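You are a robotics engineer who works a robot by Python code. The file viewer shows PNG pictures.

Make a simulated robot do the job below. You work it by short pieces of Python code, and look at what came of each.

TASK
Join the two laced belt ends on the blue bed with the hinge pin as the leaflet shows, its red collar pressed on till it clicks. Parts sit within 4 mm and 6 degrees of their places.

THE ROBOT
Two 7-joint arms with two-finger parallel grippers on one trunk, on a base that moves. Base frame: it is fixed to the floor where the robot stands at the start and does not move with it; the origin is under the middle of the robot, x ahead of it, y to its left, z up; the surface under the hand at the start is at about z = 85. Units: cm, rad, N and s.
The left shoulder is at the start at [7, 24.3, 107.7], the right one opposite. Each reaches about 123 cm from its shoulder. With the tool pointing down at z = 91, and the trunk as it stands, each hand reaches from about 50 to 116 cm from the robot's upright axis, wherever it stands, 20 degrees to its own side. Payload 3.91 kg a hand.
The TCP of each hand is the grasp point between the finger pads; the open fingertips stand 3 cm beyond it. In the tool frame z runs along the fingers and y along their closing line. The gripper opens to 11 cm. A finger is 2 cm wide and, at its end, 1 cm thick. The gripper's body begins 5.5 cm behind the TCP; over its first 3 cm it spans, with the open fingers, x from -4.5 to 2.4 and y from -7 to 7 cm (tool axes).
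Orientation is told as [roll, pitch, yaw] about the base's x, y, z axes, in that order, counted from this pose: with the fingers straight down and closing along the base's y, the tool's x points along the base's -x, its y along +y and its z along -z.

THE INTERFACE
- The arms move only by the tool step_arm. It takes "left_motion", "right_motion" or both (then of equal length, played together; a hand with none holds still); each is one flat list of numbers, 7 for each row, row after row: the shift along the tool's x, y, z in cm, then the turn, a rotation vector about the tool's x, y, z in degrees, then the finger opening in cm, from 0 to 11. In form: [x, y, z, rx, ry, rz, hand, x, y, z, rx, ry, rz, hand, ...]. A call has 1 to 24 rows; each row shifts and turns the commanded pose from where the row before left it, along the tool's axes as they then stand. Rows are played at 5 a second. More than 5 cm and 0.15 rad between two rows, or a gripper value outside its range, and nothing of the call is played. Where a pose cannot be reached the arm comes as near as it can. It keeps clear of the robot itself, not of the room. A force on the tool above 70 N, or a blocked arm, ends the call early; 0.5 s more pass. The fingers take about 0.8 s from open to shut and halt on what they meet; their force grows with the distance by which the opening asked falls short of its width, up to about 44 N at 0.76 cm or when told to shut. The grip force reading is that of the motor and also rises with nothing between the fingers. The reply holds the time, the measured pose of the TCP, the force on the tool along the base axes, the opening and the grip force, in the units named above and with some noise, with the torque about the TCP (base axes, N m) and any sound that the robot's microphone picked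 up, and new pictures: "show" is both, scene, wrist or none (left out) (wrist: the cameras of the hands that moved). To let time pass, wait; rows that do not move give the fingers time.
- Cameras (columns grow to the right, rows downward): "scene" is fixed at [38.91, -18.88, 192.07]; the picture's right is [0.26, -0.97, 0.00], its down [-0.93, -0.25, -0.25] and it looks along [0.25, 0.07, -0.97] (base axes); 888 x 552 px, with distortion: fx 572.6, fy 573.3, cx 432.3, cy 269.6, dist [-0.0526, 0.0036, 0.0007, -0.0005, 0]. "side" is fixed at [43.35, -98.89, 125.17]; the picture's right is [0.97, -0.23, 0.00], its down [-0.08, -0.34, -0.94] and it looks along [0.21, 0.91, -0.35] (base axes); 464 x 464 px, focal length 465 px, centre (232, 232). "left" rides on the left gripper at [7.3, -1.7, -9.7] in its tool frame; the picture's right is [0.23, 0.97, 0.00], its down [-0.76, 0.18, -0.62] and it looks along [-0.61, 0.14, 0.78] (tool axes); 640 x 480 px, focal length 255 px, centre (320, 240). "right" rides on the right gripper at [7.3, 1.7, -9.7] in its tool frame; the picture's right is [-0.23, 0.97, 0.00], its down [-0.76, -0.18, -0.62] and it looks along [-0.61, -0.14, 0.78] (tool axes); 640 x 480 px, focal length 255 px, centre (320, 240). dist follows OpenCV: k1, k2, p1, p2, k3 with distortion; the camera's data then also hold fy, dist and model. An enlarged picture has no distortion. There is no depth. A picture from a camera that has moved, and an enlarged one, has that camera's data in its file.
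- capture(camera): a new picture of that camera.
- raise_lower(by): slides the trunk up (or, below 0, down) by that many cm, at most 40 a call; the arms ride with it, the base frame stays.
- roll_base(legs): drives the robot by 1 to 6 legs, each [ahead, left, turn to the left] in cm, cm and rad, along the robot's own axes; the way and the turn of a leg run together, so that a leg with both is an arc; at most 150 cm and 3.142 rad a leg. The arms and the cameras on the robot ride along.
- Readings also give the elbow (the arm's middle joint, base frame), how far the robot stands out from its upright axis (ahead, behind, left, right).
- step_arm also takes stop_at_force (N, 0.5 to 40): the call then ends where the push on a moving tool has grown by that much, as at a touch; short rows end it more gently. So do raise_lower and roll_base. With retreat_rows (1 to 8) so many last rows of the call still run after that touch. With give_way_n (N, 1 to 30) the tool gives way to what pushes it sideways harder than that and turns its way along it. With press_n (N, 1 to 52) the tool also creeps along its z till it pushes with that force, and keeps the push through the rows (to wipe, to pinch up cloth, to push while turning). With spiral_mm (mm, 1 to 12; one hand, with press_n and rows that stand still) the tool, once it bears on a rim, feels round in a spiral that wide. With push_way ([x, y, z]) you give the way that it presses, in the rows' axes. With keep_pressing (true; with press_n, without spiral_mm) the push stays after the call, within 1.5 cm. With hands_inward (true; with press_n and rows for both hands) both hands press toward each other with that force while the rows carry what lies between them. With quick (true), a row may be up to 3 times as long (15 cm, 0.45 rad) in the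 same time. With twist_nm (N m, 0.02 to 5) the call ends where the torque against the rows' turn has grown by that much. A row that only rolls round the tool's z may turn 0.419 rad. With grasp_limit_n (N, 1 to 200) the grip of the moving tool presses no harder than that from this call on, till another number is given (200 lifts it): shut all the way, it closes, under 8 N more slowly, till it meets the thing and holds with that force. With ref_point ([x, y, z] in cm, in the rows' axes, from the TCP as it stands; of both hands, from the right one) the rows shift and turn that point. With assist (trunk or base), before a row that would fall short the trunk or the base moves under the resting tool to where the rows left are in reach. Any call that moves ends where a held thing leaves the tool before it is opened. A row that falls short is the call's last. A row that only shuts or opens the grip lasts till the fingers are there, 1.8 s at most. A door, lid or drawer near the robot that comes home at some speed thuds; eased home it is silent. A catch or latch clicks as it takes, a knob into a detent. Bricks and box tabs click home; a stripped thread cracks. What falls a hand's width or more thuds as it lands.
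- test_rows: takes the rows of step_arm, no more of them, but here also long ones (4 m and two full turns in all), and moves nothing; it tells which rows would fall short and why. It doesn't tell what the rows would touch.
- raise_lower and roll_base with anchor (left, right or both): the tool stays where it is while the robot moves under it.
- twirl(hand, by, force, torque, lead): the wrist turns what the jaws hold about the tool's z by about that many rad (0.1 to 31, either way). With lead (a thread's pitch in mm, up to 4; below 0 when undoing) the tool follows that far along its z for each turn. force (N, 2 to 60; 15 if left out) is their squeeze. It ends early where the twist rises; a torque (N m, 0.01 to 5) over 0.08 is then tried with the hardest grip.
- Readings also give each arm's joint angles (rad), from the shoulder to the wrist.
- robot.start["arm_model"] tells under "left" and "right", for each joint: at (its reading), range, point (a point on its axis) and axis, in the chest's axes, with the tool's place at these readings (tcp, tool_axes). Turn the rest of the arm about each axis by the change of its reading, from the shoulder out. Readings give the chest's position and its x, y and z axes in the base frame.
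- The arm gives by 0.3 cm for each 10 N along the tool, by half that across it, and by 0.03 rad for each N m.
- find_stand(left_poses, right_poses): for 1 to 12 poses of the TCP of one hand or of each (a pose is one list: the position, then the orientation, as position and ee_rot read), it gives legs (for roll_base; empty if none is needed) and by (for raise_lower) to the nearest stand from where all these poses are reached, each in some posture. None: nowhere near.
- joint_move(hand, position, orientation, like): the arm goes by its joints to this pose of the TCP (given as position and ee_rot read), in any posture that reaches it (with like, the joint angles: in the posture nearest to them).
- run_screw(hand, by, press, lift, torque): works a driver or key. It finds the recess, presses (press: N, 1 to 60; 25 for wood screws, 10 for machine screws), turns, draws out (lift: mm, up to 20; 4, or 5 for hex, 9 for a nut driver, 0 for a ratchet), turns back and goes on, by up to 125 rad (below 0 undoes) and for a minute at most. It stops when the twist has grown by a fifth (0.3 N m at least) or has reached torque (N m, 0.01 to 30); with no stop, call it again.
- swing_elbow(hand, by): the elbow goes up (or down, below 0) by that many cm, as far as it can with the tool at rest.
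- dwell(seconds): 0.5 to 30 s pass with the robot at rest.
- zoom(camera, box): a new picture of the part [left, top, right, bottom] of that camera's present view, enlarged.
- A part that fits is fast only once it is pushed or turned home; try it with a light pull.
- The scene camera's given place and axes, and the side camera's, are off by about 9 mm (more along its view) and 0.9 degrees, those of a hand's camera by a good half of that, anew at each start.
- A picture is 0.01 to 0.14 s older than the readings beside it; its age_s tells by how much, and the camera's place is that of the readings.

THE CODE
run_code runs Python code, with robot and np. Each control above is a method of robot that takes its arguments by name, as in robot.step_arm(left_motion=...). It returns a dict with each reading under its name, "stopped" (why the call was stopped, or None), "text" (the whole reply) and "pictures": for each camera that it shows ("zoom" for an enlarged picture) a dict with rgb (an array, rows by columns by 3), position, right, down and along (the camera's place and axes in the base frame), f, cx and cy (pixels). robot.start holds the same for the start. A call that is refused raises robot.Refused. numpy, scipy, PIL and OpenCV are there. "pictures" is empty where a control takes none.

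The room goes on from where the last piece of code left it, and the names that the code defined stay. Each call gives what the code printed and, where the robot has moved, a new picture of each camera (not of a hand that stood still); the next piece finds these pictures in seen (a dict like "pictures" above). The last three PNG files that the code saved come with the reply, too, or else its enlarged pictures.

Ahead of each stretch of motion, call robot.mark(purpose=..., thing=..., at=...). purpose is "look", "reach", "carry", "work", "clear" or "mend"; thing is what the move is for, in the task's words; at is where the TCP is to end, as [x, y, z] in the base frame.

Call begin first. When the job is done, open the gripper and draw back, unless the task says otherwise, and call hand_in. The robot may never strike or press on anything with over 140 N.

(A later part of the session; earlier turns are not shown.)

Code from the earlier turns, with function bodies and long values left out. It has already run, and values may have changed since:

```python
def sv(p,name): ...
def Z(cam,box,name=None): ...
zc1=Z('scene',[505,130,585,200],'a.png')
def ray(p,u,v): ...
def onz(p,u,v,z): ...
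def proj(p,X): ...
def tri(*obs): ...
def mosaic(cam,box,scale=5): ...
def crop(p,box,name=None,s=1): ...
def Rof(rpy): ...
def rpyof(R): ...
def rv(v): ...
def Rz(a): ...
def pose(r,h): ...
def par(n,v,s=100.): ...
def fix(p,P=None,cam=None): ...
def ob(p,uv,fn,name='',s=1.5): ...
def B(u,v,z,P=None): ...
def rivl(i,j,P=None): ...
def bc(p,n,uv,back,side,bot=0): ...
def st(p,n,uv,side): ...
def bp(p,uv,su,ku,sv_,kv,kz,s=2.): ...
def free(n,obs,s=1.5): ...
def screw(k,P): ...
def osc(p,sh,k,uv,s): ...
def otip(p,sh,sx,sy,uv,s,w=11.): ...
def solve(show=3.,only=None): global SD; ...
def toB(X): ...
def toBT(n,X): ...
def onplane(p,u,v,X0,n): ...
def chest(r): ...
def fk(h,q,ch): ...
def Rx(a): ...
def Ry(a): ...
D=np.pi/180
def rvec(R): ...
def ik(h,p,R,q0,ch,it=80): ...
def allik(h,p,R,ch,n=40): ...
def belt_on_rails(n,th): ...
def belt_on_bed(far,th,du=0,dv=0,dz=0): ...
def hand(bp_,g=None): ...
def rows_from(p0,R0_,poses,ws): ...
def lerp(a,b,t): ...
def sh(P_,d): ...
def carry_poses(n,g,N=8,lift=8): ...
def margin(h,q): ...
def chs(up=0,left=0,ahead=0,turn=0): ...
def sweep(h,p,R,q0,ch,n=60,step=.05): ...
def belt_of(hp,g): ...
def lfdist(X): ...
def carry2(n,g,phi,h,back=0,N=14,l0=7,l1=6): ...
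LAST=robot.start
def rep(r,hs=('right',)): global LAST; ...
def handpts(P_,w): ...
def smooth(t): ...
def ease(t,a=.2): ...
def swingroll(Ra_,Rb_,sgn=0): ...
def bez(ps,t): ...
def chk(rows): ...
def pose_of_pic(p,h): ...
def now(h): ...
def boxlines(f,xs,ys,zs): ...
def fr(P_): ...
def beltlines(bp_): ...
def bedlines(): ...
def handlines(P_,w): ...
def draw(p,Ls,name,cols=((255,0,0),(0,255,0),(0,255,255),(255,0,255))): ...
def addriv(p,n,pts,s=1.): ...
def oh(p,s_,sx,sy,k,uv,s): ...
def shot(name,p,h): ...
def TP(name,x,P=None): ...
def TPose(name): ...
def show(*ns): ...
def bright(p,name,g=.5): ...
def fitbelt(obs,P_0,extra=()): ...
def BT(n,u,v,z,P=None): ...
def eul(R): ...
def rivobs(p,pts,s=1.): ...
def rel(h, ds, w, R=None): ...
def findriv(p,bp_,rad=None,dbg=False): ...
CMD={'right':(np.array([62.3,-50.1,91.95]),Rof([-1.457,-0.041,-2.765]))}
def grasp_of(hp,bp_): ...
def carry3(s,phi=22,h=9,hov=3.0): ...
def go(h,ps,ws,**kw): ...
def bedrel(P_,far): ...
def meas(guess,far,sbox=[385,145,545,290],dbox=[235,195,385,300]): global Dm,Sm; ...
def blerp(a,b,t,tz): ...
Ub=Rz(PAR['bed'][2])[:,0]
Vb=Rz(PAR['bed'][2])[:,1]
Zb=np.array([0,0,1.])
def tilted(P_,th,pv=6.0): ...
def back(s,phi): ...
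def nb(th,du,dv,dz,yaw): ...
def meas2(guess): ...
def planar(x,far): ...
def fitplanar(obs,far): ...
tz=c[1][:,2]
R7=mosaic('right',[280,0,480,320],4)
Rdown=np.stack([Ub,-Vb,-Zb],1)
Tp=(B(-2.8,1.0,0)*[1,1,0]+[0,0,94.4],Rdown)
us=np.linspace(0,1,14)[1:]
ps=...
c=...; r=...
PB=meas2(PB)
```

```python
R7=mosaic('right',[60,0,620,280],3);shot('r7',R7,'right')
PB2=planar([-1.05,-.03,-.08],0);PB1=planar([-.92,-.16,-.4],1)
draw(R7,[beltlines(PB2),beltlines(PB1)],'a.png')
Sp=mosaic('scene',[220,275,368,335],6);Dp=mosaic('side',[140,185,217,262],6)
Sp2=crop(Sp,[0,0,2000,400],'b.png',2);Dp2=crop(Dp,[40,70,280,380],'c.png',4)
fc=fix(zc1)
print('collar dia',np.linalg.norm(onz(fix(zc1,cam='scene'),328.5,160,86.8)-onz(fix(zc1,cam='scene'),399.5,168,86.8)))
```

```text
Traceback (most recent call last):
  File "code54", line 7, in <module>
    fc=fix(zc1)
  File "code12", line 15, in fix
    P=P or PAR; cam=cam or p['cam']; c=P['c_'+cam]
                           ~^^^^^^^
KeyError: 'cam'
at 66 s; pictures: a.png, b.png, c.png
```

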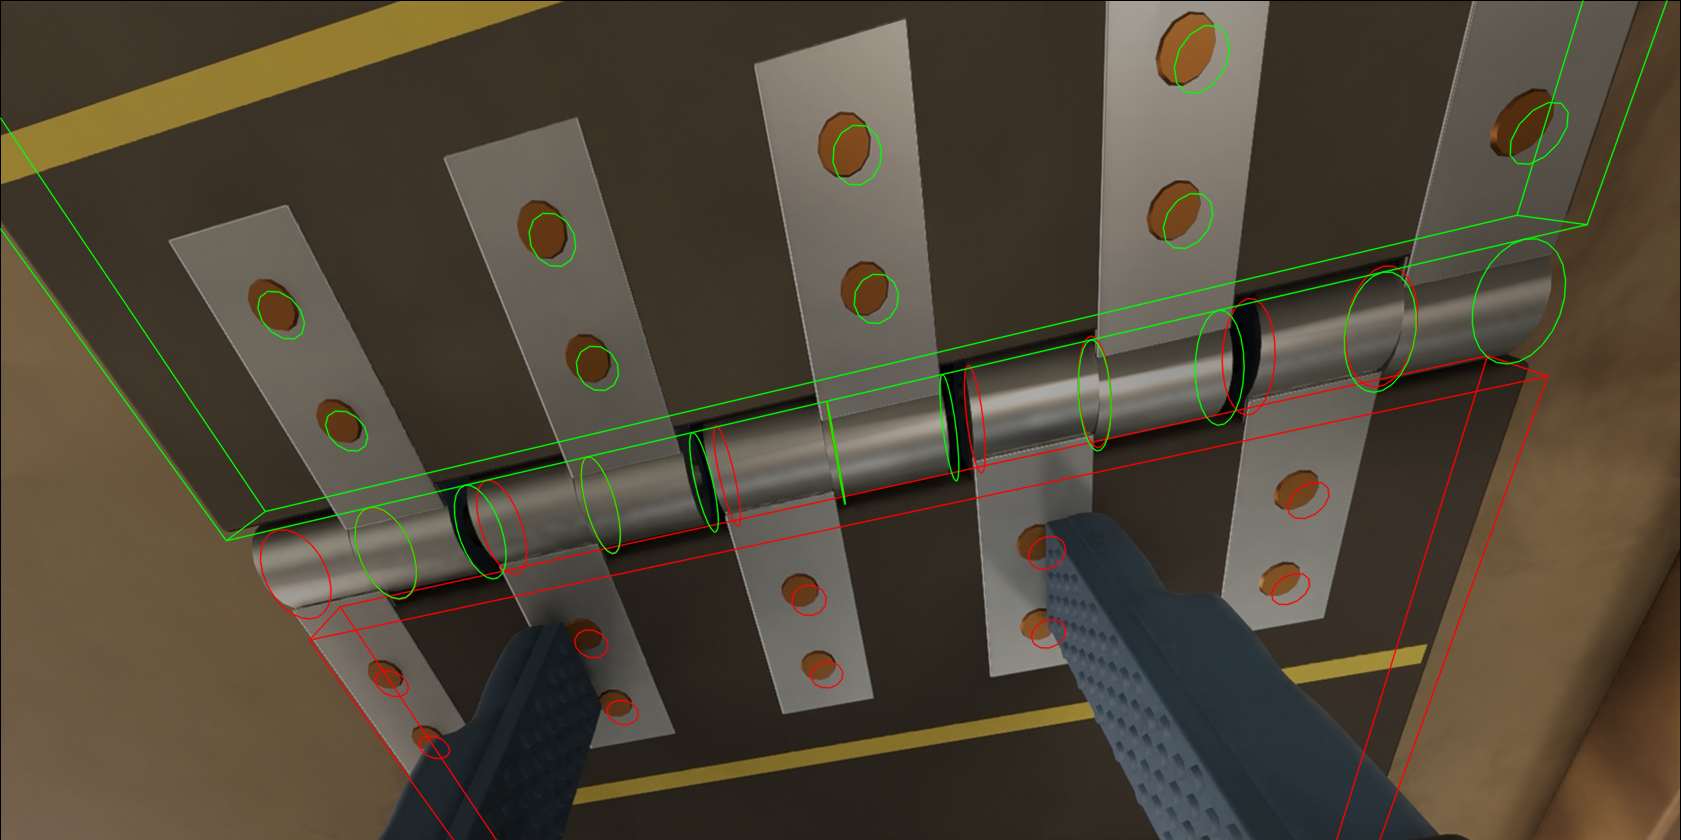

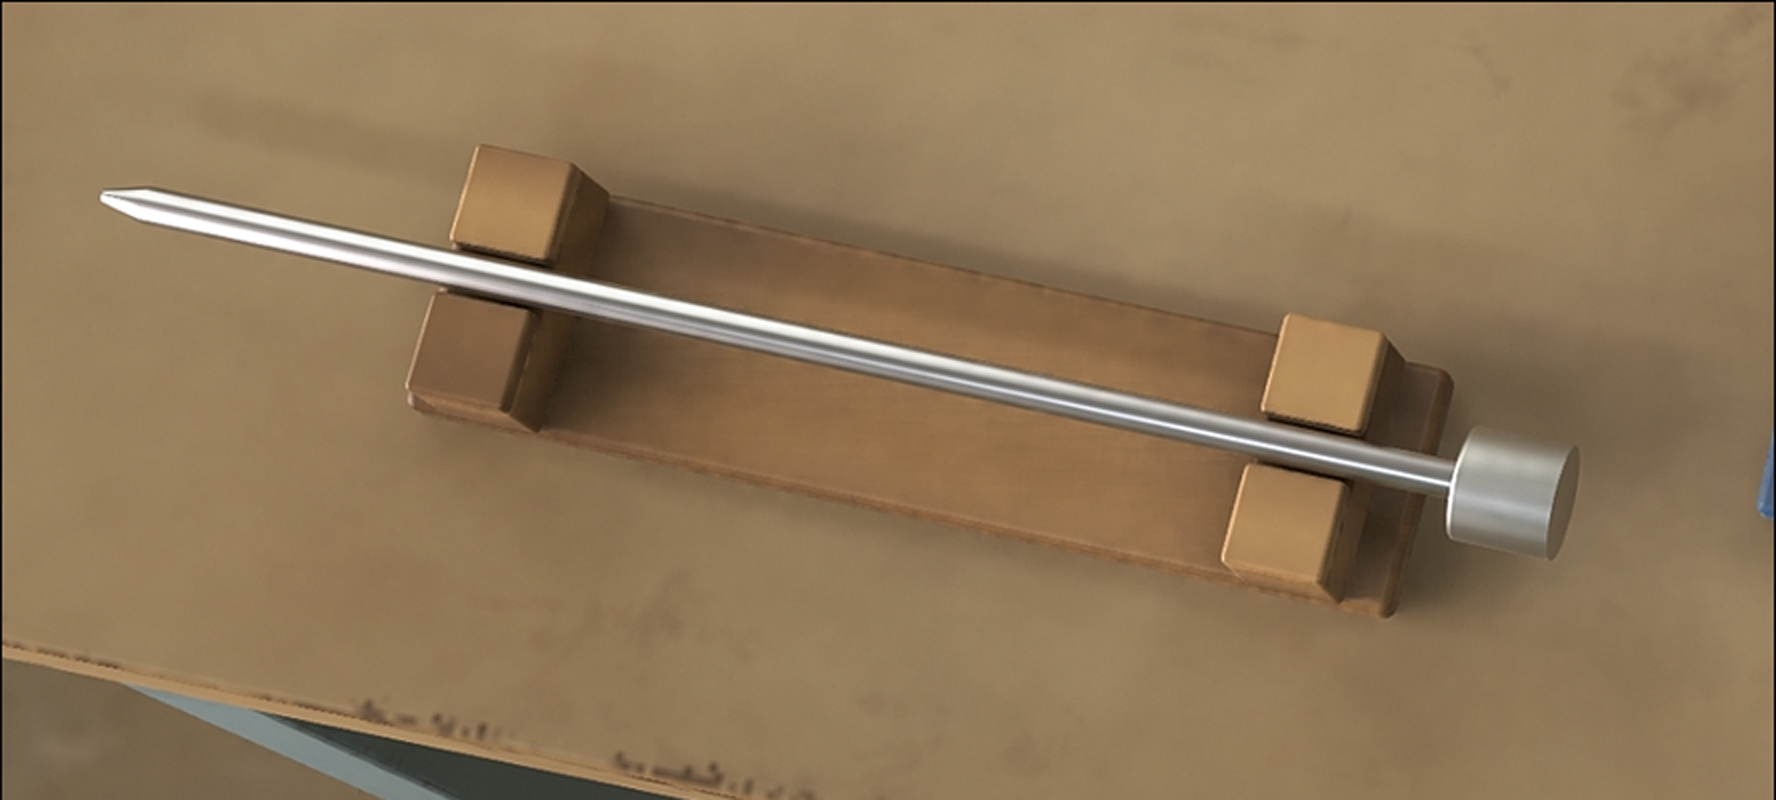

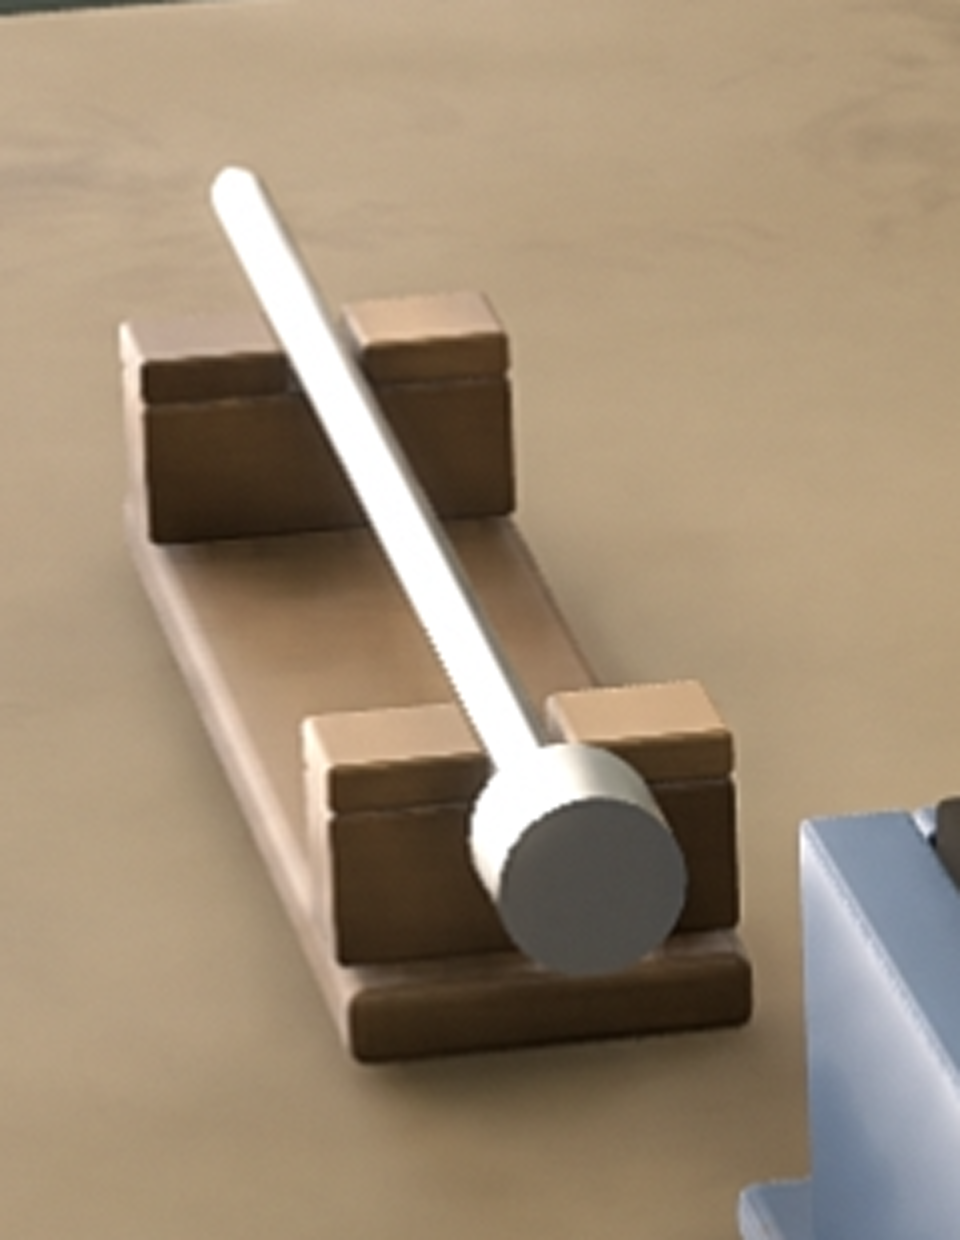

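```python
fp,fd=fix(Sp2),fix(Dp2)
H0,e=tri((fp,1563.5,503),(fd,594,885));print(H0,e)
zpin_=87.85
Hd=onz(fp,1563.5,503,zpin_);Tip=onz(fp,101,197,zpin_);pd=(Tip-Hd)/np.linalg.norm(Tip-Hd);LP=np.linalg.norm(Tip-Hd)
print(Hd,Tip,LP,np.arctan2(-pd[0],pd[1])/D,'head len',(onz(fp,1464,482,zpin_)-Hd)@pd,'dia',np.linalg.norm(onz(fp,1575,446,zpin_)-onz(fp,1552,560,zpin_)),'shaft',np.linalg.norm(onz(fp,300,219,zpin_)-onz(fp,292,257,zpin_)),'cone',(Tip-onz(fp,148,207,zpin_))@pd)
print(proj(fd,Tip-.7*pd),proj(fd,Hd))
fc=fix(zc1,cam='scene');print('collar dia',np.linalg.norm(onz(fc,328.5,160,86.8)-onz(fc,399.5,168,86.8)),onz(fc,364,164.5,86.8),onz(fc,353.5,195,85))
Rpin=np.stack([pd,np.cross(-Zb,pd),-Zb],1)
GP=(Hd+pd*0.2+Zb*2.2,Rpin)
c=CMD['right'];T=sh(GP,Zb*2.6)
us=np.linspace(0,1,17)[1:]
ps=[(bez([c[0],c[0]+Zb*6,T[0]+Zb*8,T[0]],float(ease(u,.2))),lerp(c,T,float(ease(np.clip((u-.1)/.85,0,1),.15)))[1]) for u in us]
print([round(handpts(p,8.2)[:,2].min(),1) for p in ps]);chk(rows_from(*c,ps,4))
Rins=np.stack([Vb,np.cross(-Zb,Vb),-Zb],1)
ex=[GP,sh(GP,Zb*6),(B(0,-10.5-LP+.2,.6+2.2),Rins),(B(0,-11,2.8),Rins)]
print(robot.test_rows(right_motion=rows_from(*c,ps+ex,4))['text'])
print('finger vs bed',toB(fr(GP)(-1.1,3.4,0)),toB(fr(GP)(-1.1,-3.4,0)))
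```

```text
[52.67  0.71 87.69] [0.02 0.02]
[52.63  0.68 87.85] [51.2  24.01 87.85] 23.369449903233207 3.5129430702929842 head len 1.5721411745120926 dia 1.7908212751326815 shaft 0.6061730625333752 cone 0.7609628221310902
[232.18 182.42] [587.29 870.32]
collar dia 1.8217520210882578 [ 94.57 -24.46  86.8 ] [ 94.62 -24.48  85.  ]
[np.float64(90.1), np.float64(90.7), np.float64(91.7), np.float64(92.8), np.float64(93.7), np.float64(94.4), np.float64(94.8), np.float64(95.0), np.float64(95.0), np.float64(94.7), np.float64(94.1), np.float64(93.2), np.float64(91.9), np.float64(90.8), np.float64(89.9), np.float64(89.6)]
rows 16 max step 2.37 cm 0.135 rad
every row is in reach
finger vs bed [-13.9   14.1   90.05] [-20.7   14.13  90.05]
at 66 s; pictures: scene, side
```

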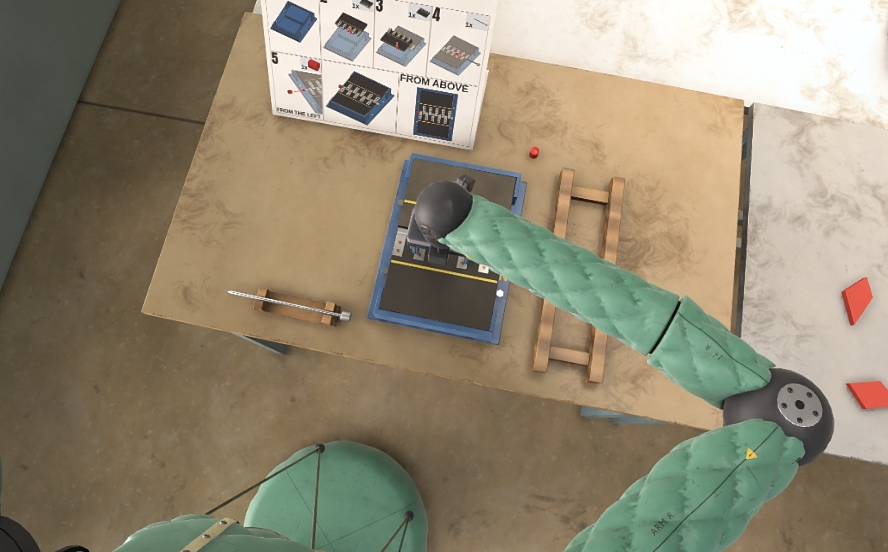

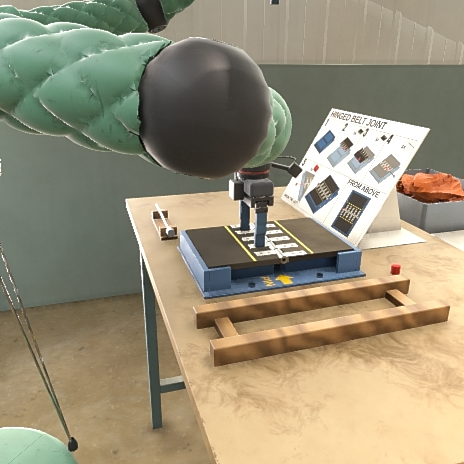

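```python
zpin_=87.7;Hd=onz(fp,1563.5,503,zpin_);Tip=onz(fp,101,197,zpin_);LP=np.linalg.norm(Tip-Hd)
GP=(Hd+pd*0.2+Zb*2.2,Rpin)
CMD['right']=(np.array([68.08,-12.42,92.96]),Rof([-0.013,0.004,-3.079]))
c=CMD['right'];T=sh(GP,Zb*2.6)
ps=[(bez([c[0],c[0]+Zb*6,T[0]+Zb*8,T[0]],float(ease(u,.2))),lerp(c,T,float(ease(np.clip((u-.1)/.85,0,1),.15)))[1]) for u in us]
robot.mark(purpose='reach',thing='hinge pin',at=[float(x) for x in GP[0]])
r=go('right',ps,[8.2]*4+[4]*12)
R8=mosaic('right',[180,0,480,300],4)
def cyl(o,d,r,ls):
    a=np.cross(d,[.3,.1,.9]);a/=np.linalg.norm(a);b=np.cross(d,a)
    return [[o+d*l+r*(a*np.cos(t)+b*np.sin(t)) for t in np.linspace(0,6.283,33)] for l in ls]
def pinlines(h,d): return cyl(h,d,.9,(0,1.6))+cyl(h,d,.3,(1.6,5,9,13,17,LP-.8))+cyl(h,d,.1,(LP,))
P8=pose_of_pic(R8,'right');print(P8[0],rpyof(P8[1]).round(4).tolist())
draw(R8,[pinlines(Hd,pd),handlines(P8,r['right_width'])],'a.png')
D8=mosaic('side',[125,150,225,250],6);draw(D8,[pinlines(Hd,pd),handlines(P8,r['right_width']),handlines(pose(r,'right'),r['right_width'])],'b.png')
```

```text
rows 16 max step 2.38 cm 0.136 rad
right [52.48, 0.87, 92.58] [0.0, -0.006, -1.503] F [0.4, -0.5, 0.7] M [-0.02, -0.04, 0.0] w 4.02 gf 0.0 q [1.475, 0.518, -1.819, 2.213, -1.827, 1.395, 0.091] el [55.27, -48.08, 122.06]
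t 69.2 chest [1.36, 0.06, 127.61] {"right joints allow a turn about the tool's z of": [2.967, -3.142]}
  aim [52.64  0.91 92.5 ] [0.0, 0.0, -1.509]
[52.34  1.06 92.47] [-0.0004, -0.0038, -1.5016]
at 69 s; pictures: scene, right, side, a.png, b.png
```

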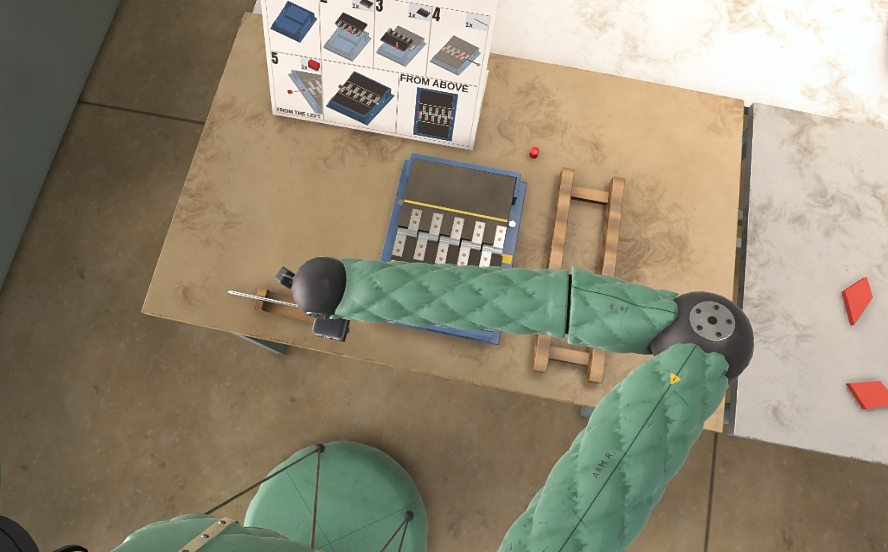

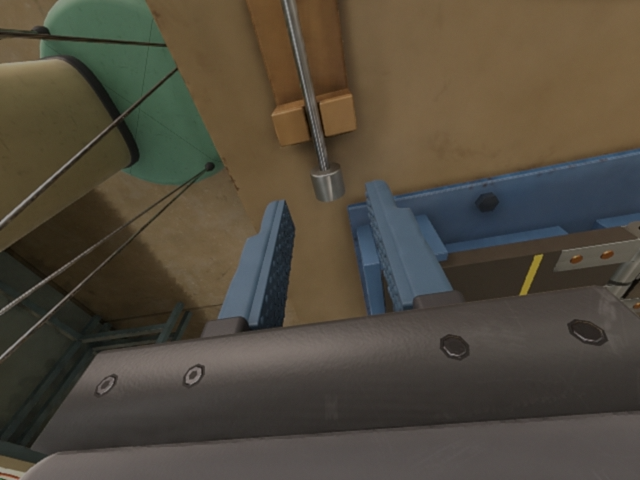

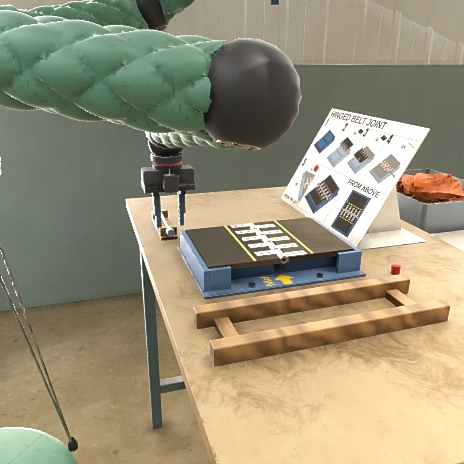

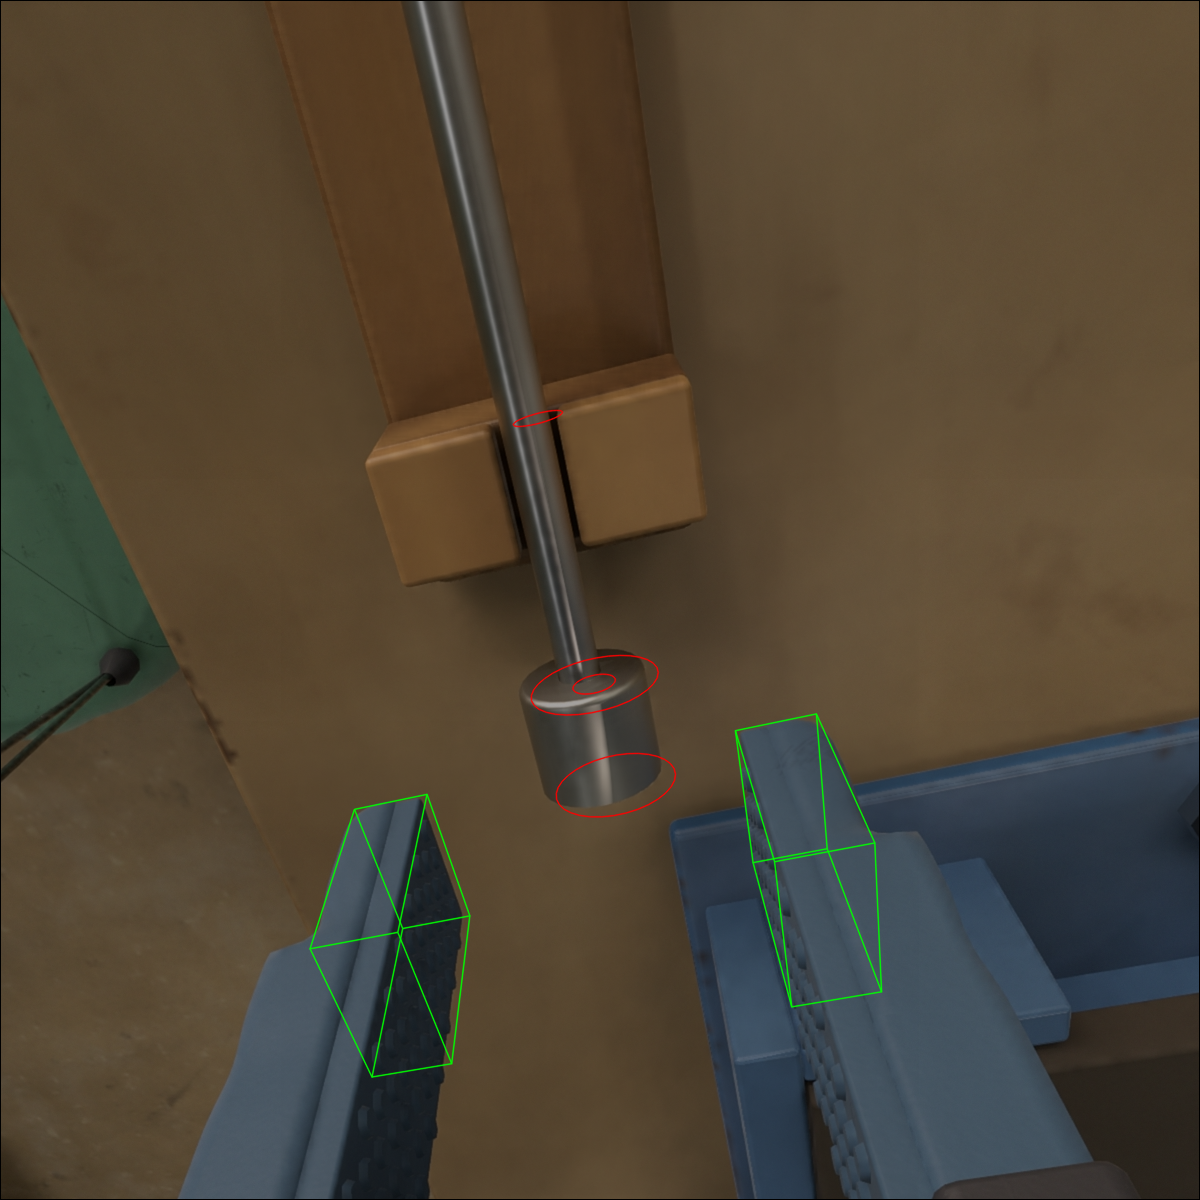

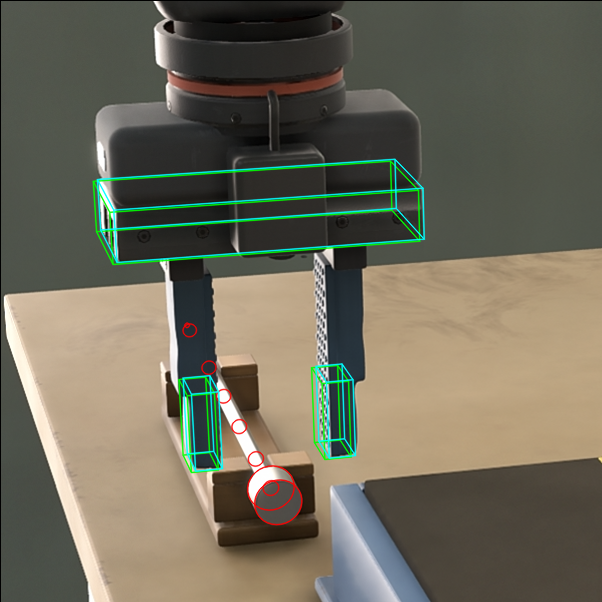

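```python
CMD['right']=(np.array([52.51,.89,92.55]),pose(LAST,'right')[1]);c=CMD['right']
GP=(Hd+pd*0.15+Zb*2.2,Rpin)
ps=[lerp(c,GP,t) for t in(.2,.55,.85,1,1,1)]
r=go('right',ps,[4,4,4,4,0,0])
R9=mosaic('right',[180,0,480,300],4);P9=pose_of_pic(R9,'right');print(P9[0])
gp=grasp_of((Hd,np.stack([pd,np.cross(Zb,pd),Zb],1)),pose(r,'right'));print(gp)
draw(R9,[pinlines(fr(P9)(*gp[0]),P9[1]@gp[1][:,0]),handlines(P9,r['right_width'])],'a.png')
```

```text
rows 6 max step 0.93 cm 0.003 rad
right [52.62, 0.97, 89.75] [-0.001, 0.002, -1.515] F [-0.3, 1.5, 0.4] M [0.07, 0.01, -0.01] w 1.64 gf 44.1 q [1.436, 0.518, -1.838, 2.194, -1.874, 1.37, 0.093] el [55.24, -48.04, 120.28]
t 71.0 chest [1.36, 0.06, 127.61] {'left_mean force': [-0.13, 0.08, -0.08], 'right_mean force': [0.12, -0.02, 0.01], "right joints allow a turn about the tool's z of": [3.142, -3.142]}
  aim [52.64  0.86 89.9 ] [0.0, 0.0, -1.509]
[52.58  1.11 89.9 ]
(array([-0.27,  0.02,  2.05]), array([[ 1.  , -0.01,  0.  ],
       [-0.01, -1.  , -0.  ],
       [ 0.  ,  0.  , -1.  ]]))
at 71 s; pictures: scene, right, side, a.png
```

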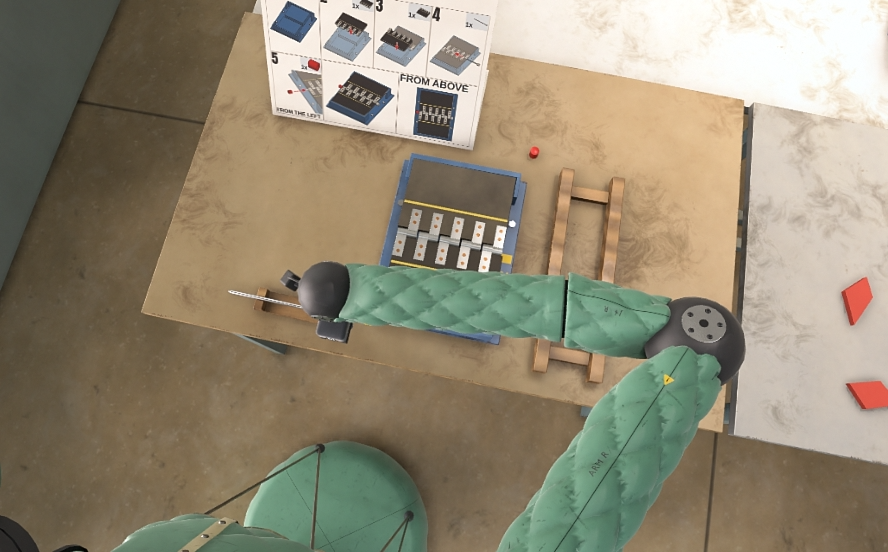

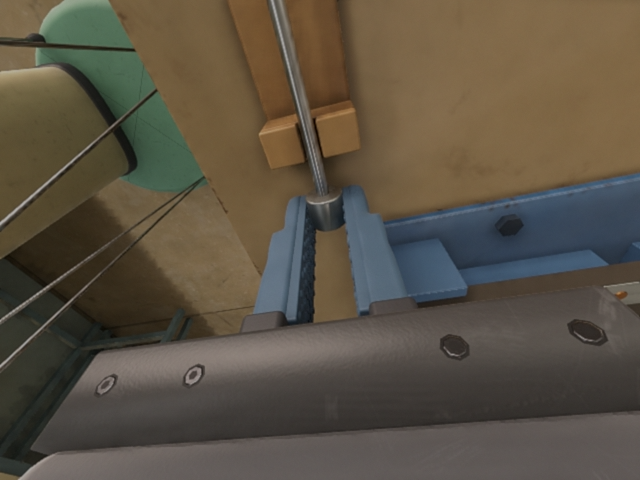

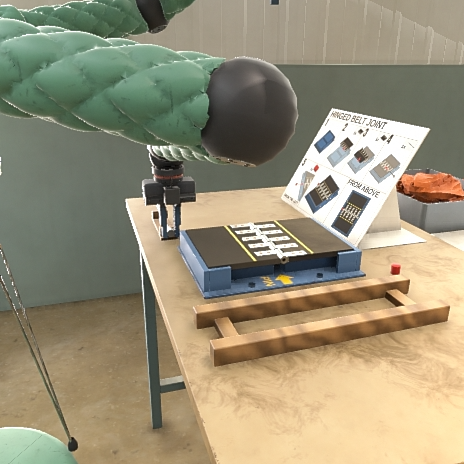

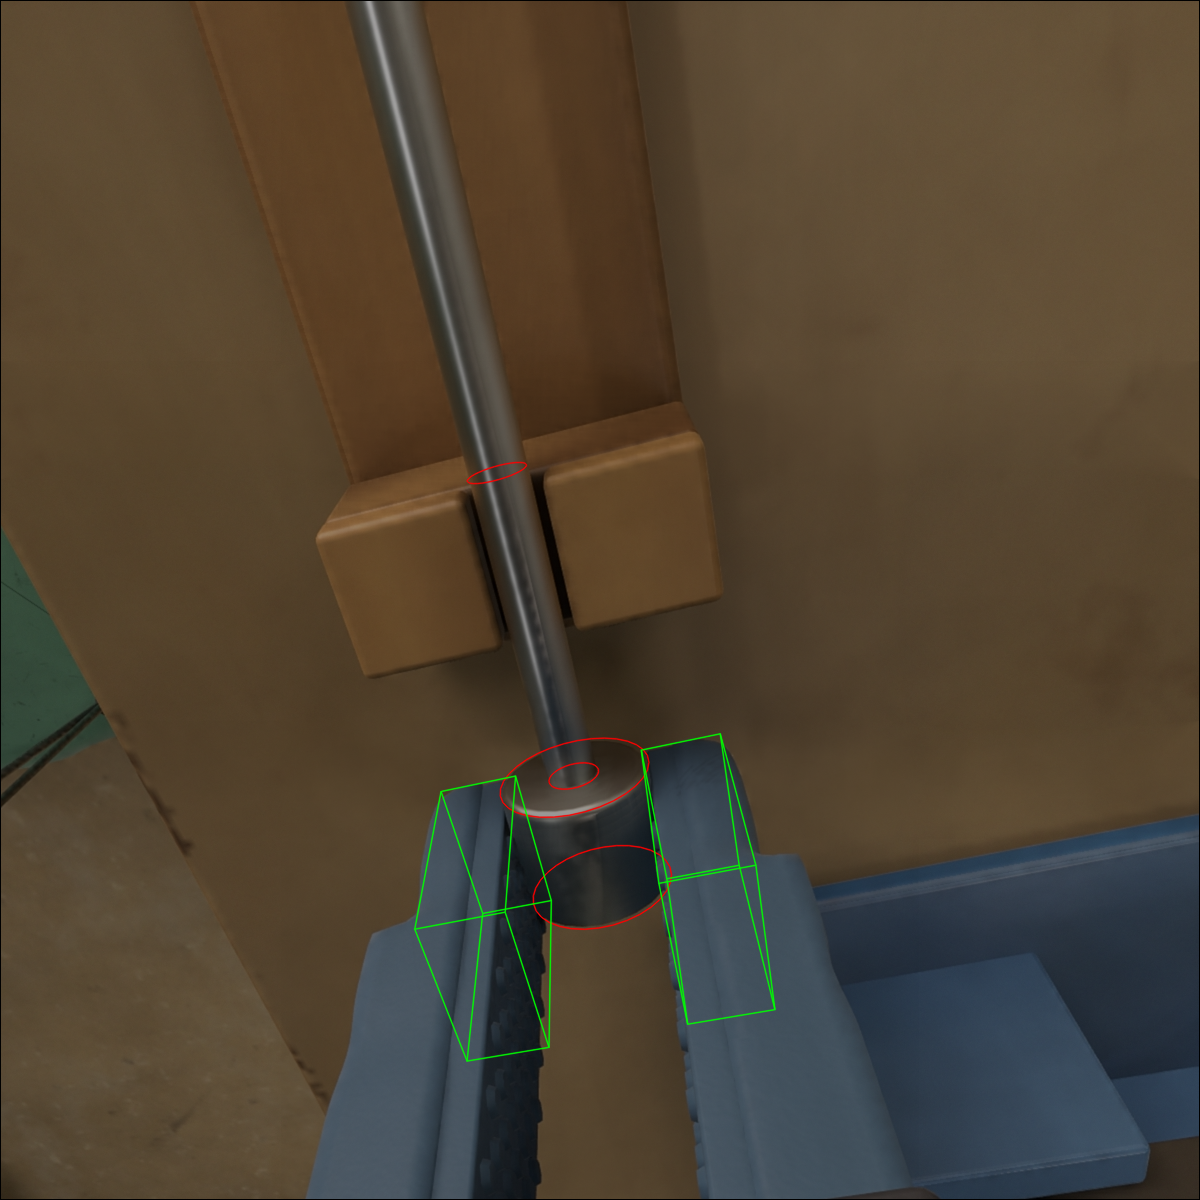

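```python
CMD['right']=(np.array([52.62,.97,89.8]),Rof([-0.001,0.002,-1.515]))
CMD['left']=pose(LAST,'left')
COL=np.array([94.59,-24.47,85.0]);aL=20*D
dL=Rz(-30*D)[:,0]
zL=-np.cos(aL)*Zb+np.sin(aL)*dL;xL=-np.sin(aL)*Zb-np.cos(aL)*dL
RL=np.stack([xL,np.cross(zL,xL),zL],1)
GL=(COL+Zb*.45-RL@np.array([.35,0,3]),RL);print(GL[0],handpts(GL,3.6)[:,2].min())
HL=sh(GL,-RL[:,2]*3.2)
Rins=np.stack([Vb,np.cross(-Zb,Vb),-Zb],1)
def pinpose(u,vtip,z): return (B(u,vtip-LP+.27,z+2.05),Rins)
TR=pinpose(-.08,-11.2,.75)
cr,cl=CMD['right'],CMD['left']
us=np.linspace(0,1,25)[1:]
pr=[(bez([cr[0],cr[0]+Zb*11,cr[0]+[6,-14,9],TR[0]+[-4,6,7],TR[0]+Zb*6,TR[0]],float(ease(u,.15))),lerp(cr,TR,u)[1]) for u in us]
pl=[(bez([cl[0],cl[0]+[3,-25,-8],HL[0]-RL[:,2]*20,HL[0]],float(ease(u,.25))),lerp(cl,HL,smooth(u))[1]) for u in us]
rr=rows_from(*cr,pr,0);rl=rows_from(*cl,pl,[11]*8+[4]*16);chk(rr);chk(rl)
for a,b in zip(pr,pl): print(toB(fr(a)(LP,0,2.05)).round(1),'leaf %.1f'%lfdist(handpts(b,11)),'wrists %.1f'%np.linalg.norm(fr(a)(0,0,-19)-fr(b)(0,0,-19)))
print(robot.test_rows(right_motion=rr,left_motion=rl)['text'])
zP=-np.cos(aL)*Vb-np.sin(aL)*Zb;xP=-np.sin(aL)*Vb+np.cos(aL)*Zb;RP=np.stack([xP,np.cross(zP,xP),zP],1)
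ex=[GL,sh(GL,Zb*10),(B(0,16,8),RP),(B(0,15.5,1.2),RP),(B(0,13,1.2),RP)]
print(robot.test_rows(left_motion=rows_from(*cl,pl[3::4]+ex,4),right_motion=rows_from(*cr,pr[3::4]+[TR]*3+[pinpose(0,12,.6)]*2,0))['text'])
```

```text
[ 93.99 -24.12  88.39] 85.19348489250575
rows 24 max step 4.18 cm 0.000 rad
rows 24 max step 3.96 cm 0.039 rad
[-17.   38.7  88.2] leaf 31.1 wrists 60.2
[-17.   38.6  89.2] leaf 30.8 wrists 58.8
[-16.9  38.2  90.7] leaf 30.3 wrists 56.7
[-16.5  37.1  92.4] leaf 29.6 wrists 54.2
[-15.9  35.3  93.7] leaf 28.7 wrists 51.4
[-15.2  32.9  94.7] leaf 27.5 wrists 48.6
[-14.2  30.   95.5] leaf 26.0 wrists 45.6
[-13.1  26.7  96. ] leaf 24.5 wrists 42.8
[-12.   23.1  96.3] leaf 22.8 wrists 40.0
[-10.7  19.3  96.4] leaf 21.0 wrists 37.4
[-9.4 15.3 96.5] leaf 19.2 wrists 35.0
[-8.1 11.4 96.4] leaf 17.2 wrists 32.9
[-6.8  7.5 96.2] leaf 15.2 wrists 31.2
[-5.6  3.8 96. ] leaf 13.1 wrists 30.0
[-4.4  0.4 95.7] leaf 10.9 wrists 29.3
[-3.3 -2.6 95.3] leaf 8.7 wrists 29.0
[-2.4 -5.2 94.7] leaf 6.4 wrists 29.0
[-1.6 -7.3 94.1] leaf 7.3 wrists 29.2
[-0.9 -8.9 93.3] leaf 9.6 wrists 29.7
[ -0.5 -10.   92.4] leaf 13.4 wrists 30.2
[ -0.2 -10.7  91.4] leaf 14.4 wrists 30.5
[ -0.1 -10.9  90.5] leaf 13.2 wrists 30.6
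[ -0.1 -10.9  89.9] leaf 12.6 wrists 30.7
[ -0.1 -10.9  89.7] leaf 12.3 wrists 30.7
every row is in reach
every row is in reach
at 71 s; pictures: scene, side
```

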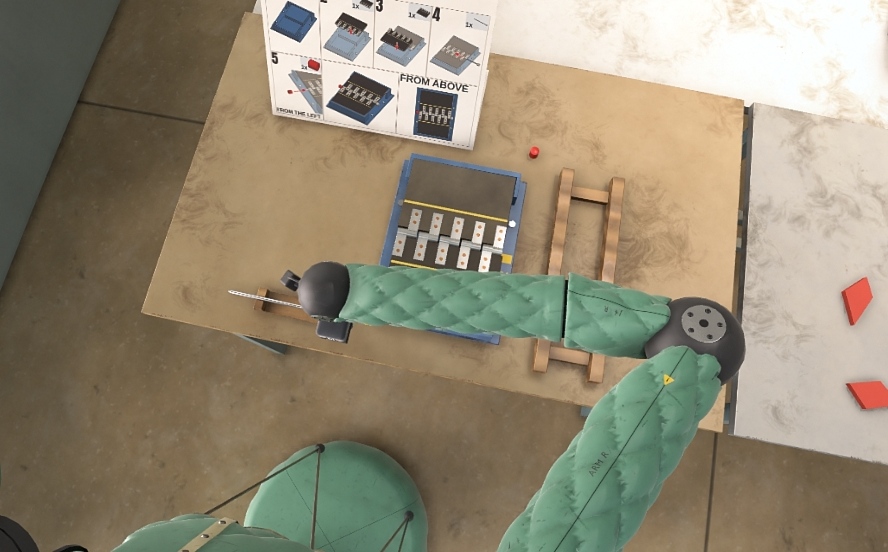

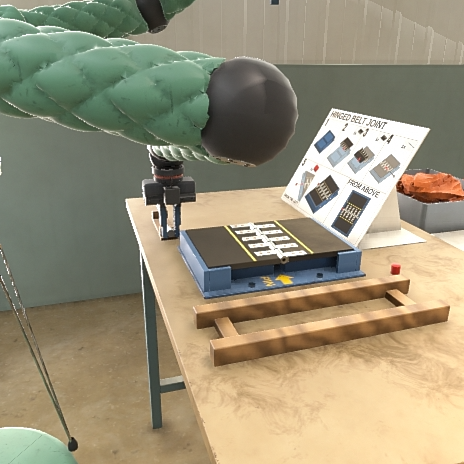

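```python
def go2(pr,wr,pl,wl,**kw):
    rr=rows_from(*CMD['right'],pr,wr);rl=rows_from(*CMD['left'],pl,wl);chk(rr);chk(rl)
    r=robot.step_arm(right_motion=rr,left_motion=rl,**kw);rep(r,('right','left'))
    for h,ps in(('right',pr),('left',pl)):
        CMD[h]=pose(r,h) if r['stopped'] else ps[-1];print('  aim',h,ps[-1][0],rpyof(ps[-1][1]).round(3).tolist())
    return r
robot.mark(purpose='carry',thing='hinge pin',at=[float(x) for x in TR[0]])
r=go2(pr,0,pl,[11]*8+[4]*16)
L2=mosaic('left',[170,60,450,300],4);PL=pose_of_pic(L2,'left');print(PL[0])
draw(L2,[cyl(COL,Zb,.9,(0,1.8)),handlines(PL,r['left_width']),bedlines()],'a.png')
D9=mosaic('side',[345,200,440,290],6);draw(D9,[cyl(COL,Zb,.9,(0,1.8)),handlines(PL,r['left_width']),handlines(pose(r,'left'),r['left_width'])],'b.png')
```

```text
rows 24 max step 4.18 cm 0.000 rad
rows 24 max step 3.96 cm 0.039 rad
right [73.21, -47.48, 91.72] [-0.001, 0.0, -1.502] F [-0.2, 0.0, -0.3] M [-0.04, 0.0, -0.01] w 1.64 gf 43.7 q [1.536, 1.169, -1.822, 1.799, -1.663, 1.293, -0.993] el [31.33, -72.65, 125.77]
left [92.86, -23.76, 91.46] [-0.001, -0.349, -0.517] F [0.0, 0.2, 0.3] M [0.02, -0.03, -0.01] w 4.03 gf 0.1 q [1.456, 0.028, -1.737, 1.119, 1.318, -1.073, 0.663] el [60.85, 21.88, 120.3]
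t 77.0 chest [1.33, -0.66, 127.21] {"left joints allow a turn about the tool's z of": [3.491, -2.443], "right joints allow a turn about the tool's z of": [4.014, -1.92]}
  aim right [ 73.09 -47.41  91.75] [0.0, 0.0, -1.504]
  aim left [ 93.04 -23.57  91.4 ] [0.0, -0.349, -0.524]
[ 92.86 -23.78  91.47]
at 77 s; pictures: scene, right, left, side, a.png, b.png
```

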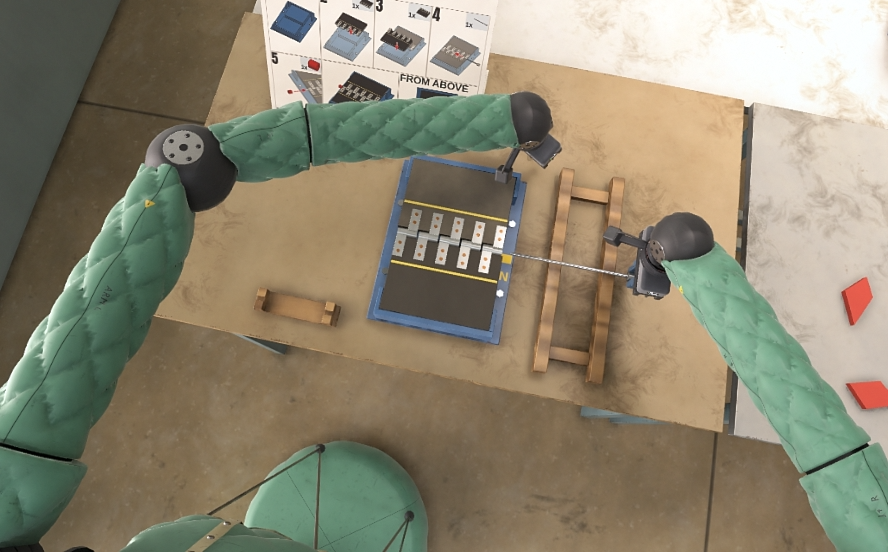

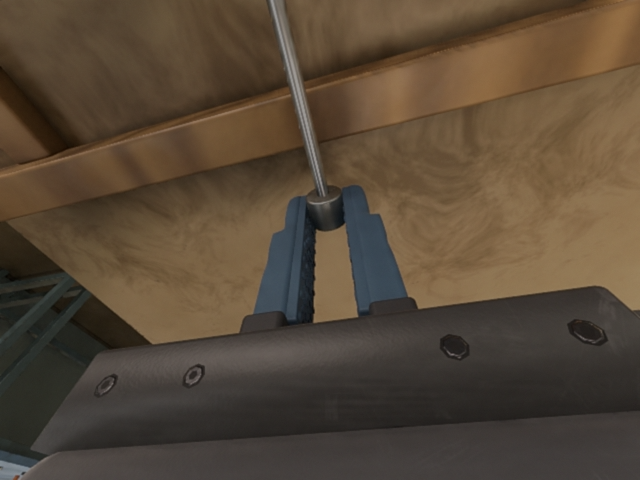

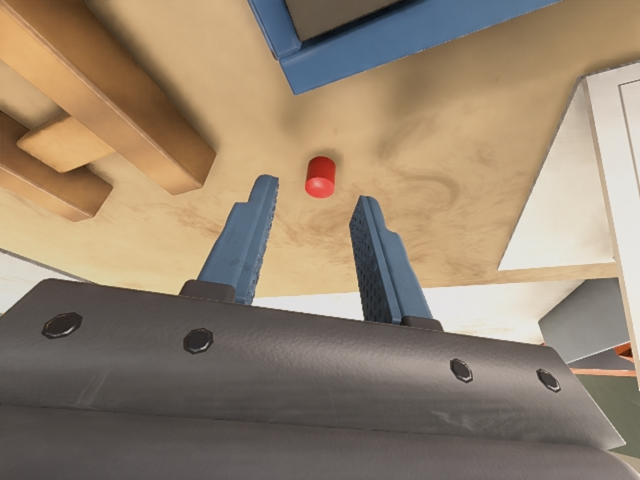

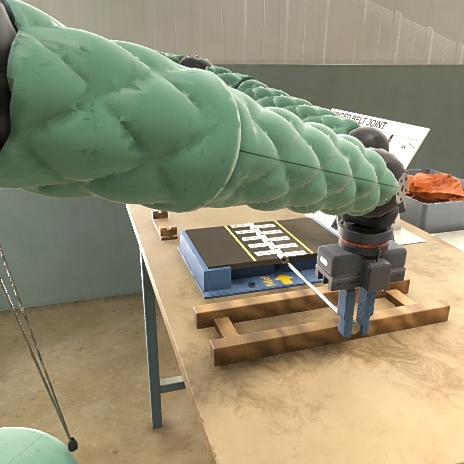

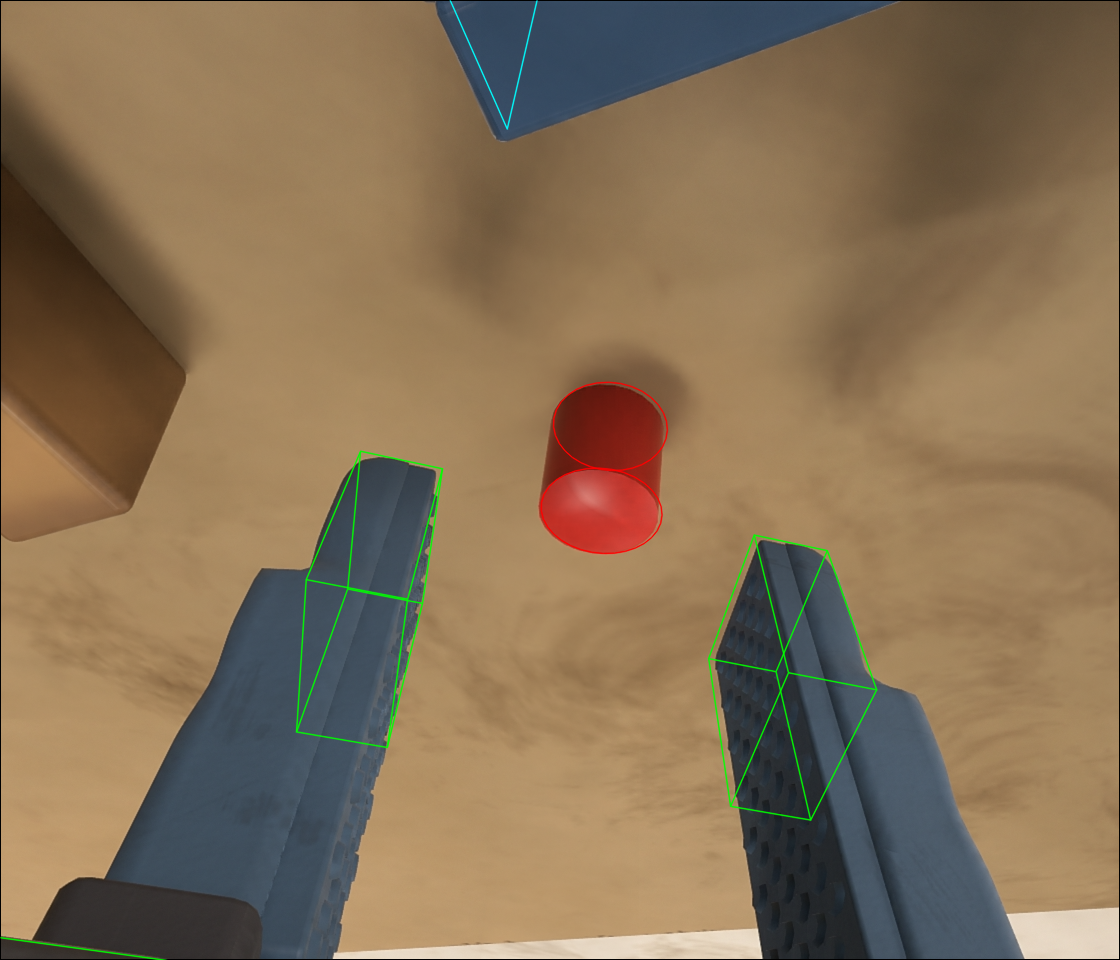

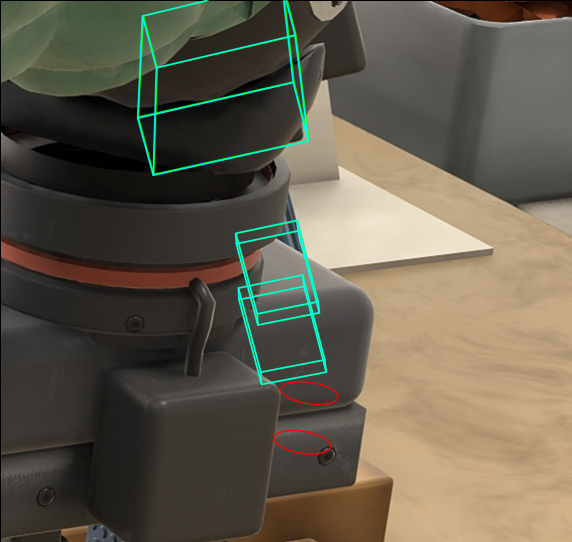

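```python
CMD['left']=pose(LAST,'left');c=CMD['left']
GL=(COL+Zb*.48-RL@np.array([.35,0.03,3]),RL)
robot.mark(purpose='reach',thing='red collar',at=[float(x) for x in GL[0]])
r=go('left',[lerp(c,GL,t) for t in(.25,.6,.88,1)],4,stop_at_force=5)
r=go('left',[CMD['left']]*2,0)
L3=mosaic('left',[240,110,400,270],6);PL=pose_of_pic(L3,'left');print(PL[0])
draw(L3,[cyl(COL,Zb,.9,(0,1.8)),handlines(PL,r['left_width'])],'a.png')
```

```text
rows 4 max step 1.14 cm 0.002 rad
left [93.97, -24.09, 88.38] [0.0, -0.348, -0.527] F [-0.1, -0.3, -0.4] M [-0.01, 0.01, 0.02] w 4.03 gf 0.0 q [1.419, -0.007, -1.751, 1.037, 1.316, -1.04, 0.618] el [60.36, 20.36, 118.77]
t 78.9 chest [1.46, -0.63, 127.52] {"left joints allow a turn about the tool's z of": [3.491, -2.443]}
  aim [ 93.97 -24.15  88.42] [0.0, -0.349, -0.524]
rows 2 max step 0.00 cm 0.000 rad
left [93.97, -24.14, 88.37] [0.0, -0.348, -0.527] F [0.1, -0.3, 0.0] M [0.0, -0.01, -0.02] w 1.67 gf 44.4 q [1.419, -0.009, -1.749, 1.035, 1.318, -1.042, 0.616] el [60.17, 20.07, 118.85]
t 79.6 chest [1.45, -0.63, 127.52] {'left_mean force': [0.06, 0.06, 0.44], 'right_mean force': [-0.09, 0.14, -1.15], "left joints allow a turn about the tool's z of": [3.491, -2.443]}
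  aim [ 93.97 -24.15  88.42] [0.0, -0.349, -0.524]
[ 93.9  -24.32  88.35]
at 80 s; pictures: scene, left, side, a.png
```

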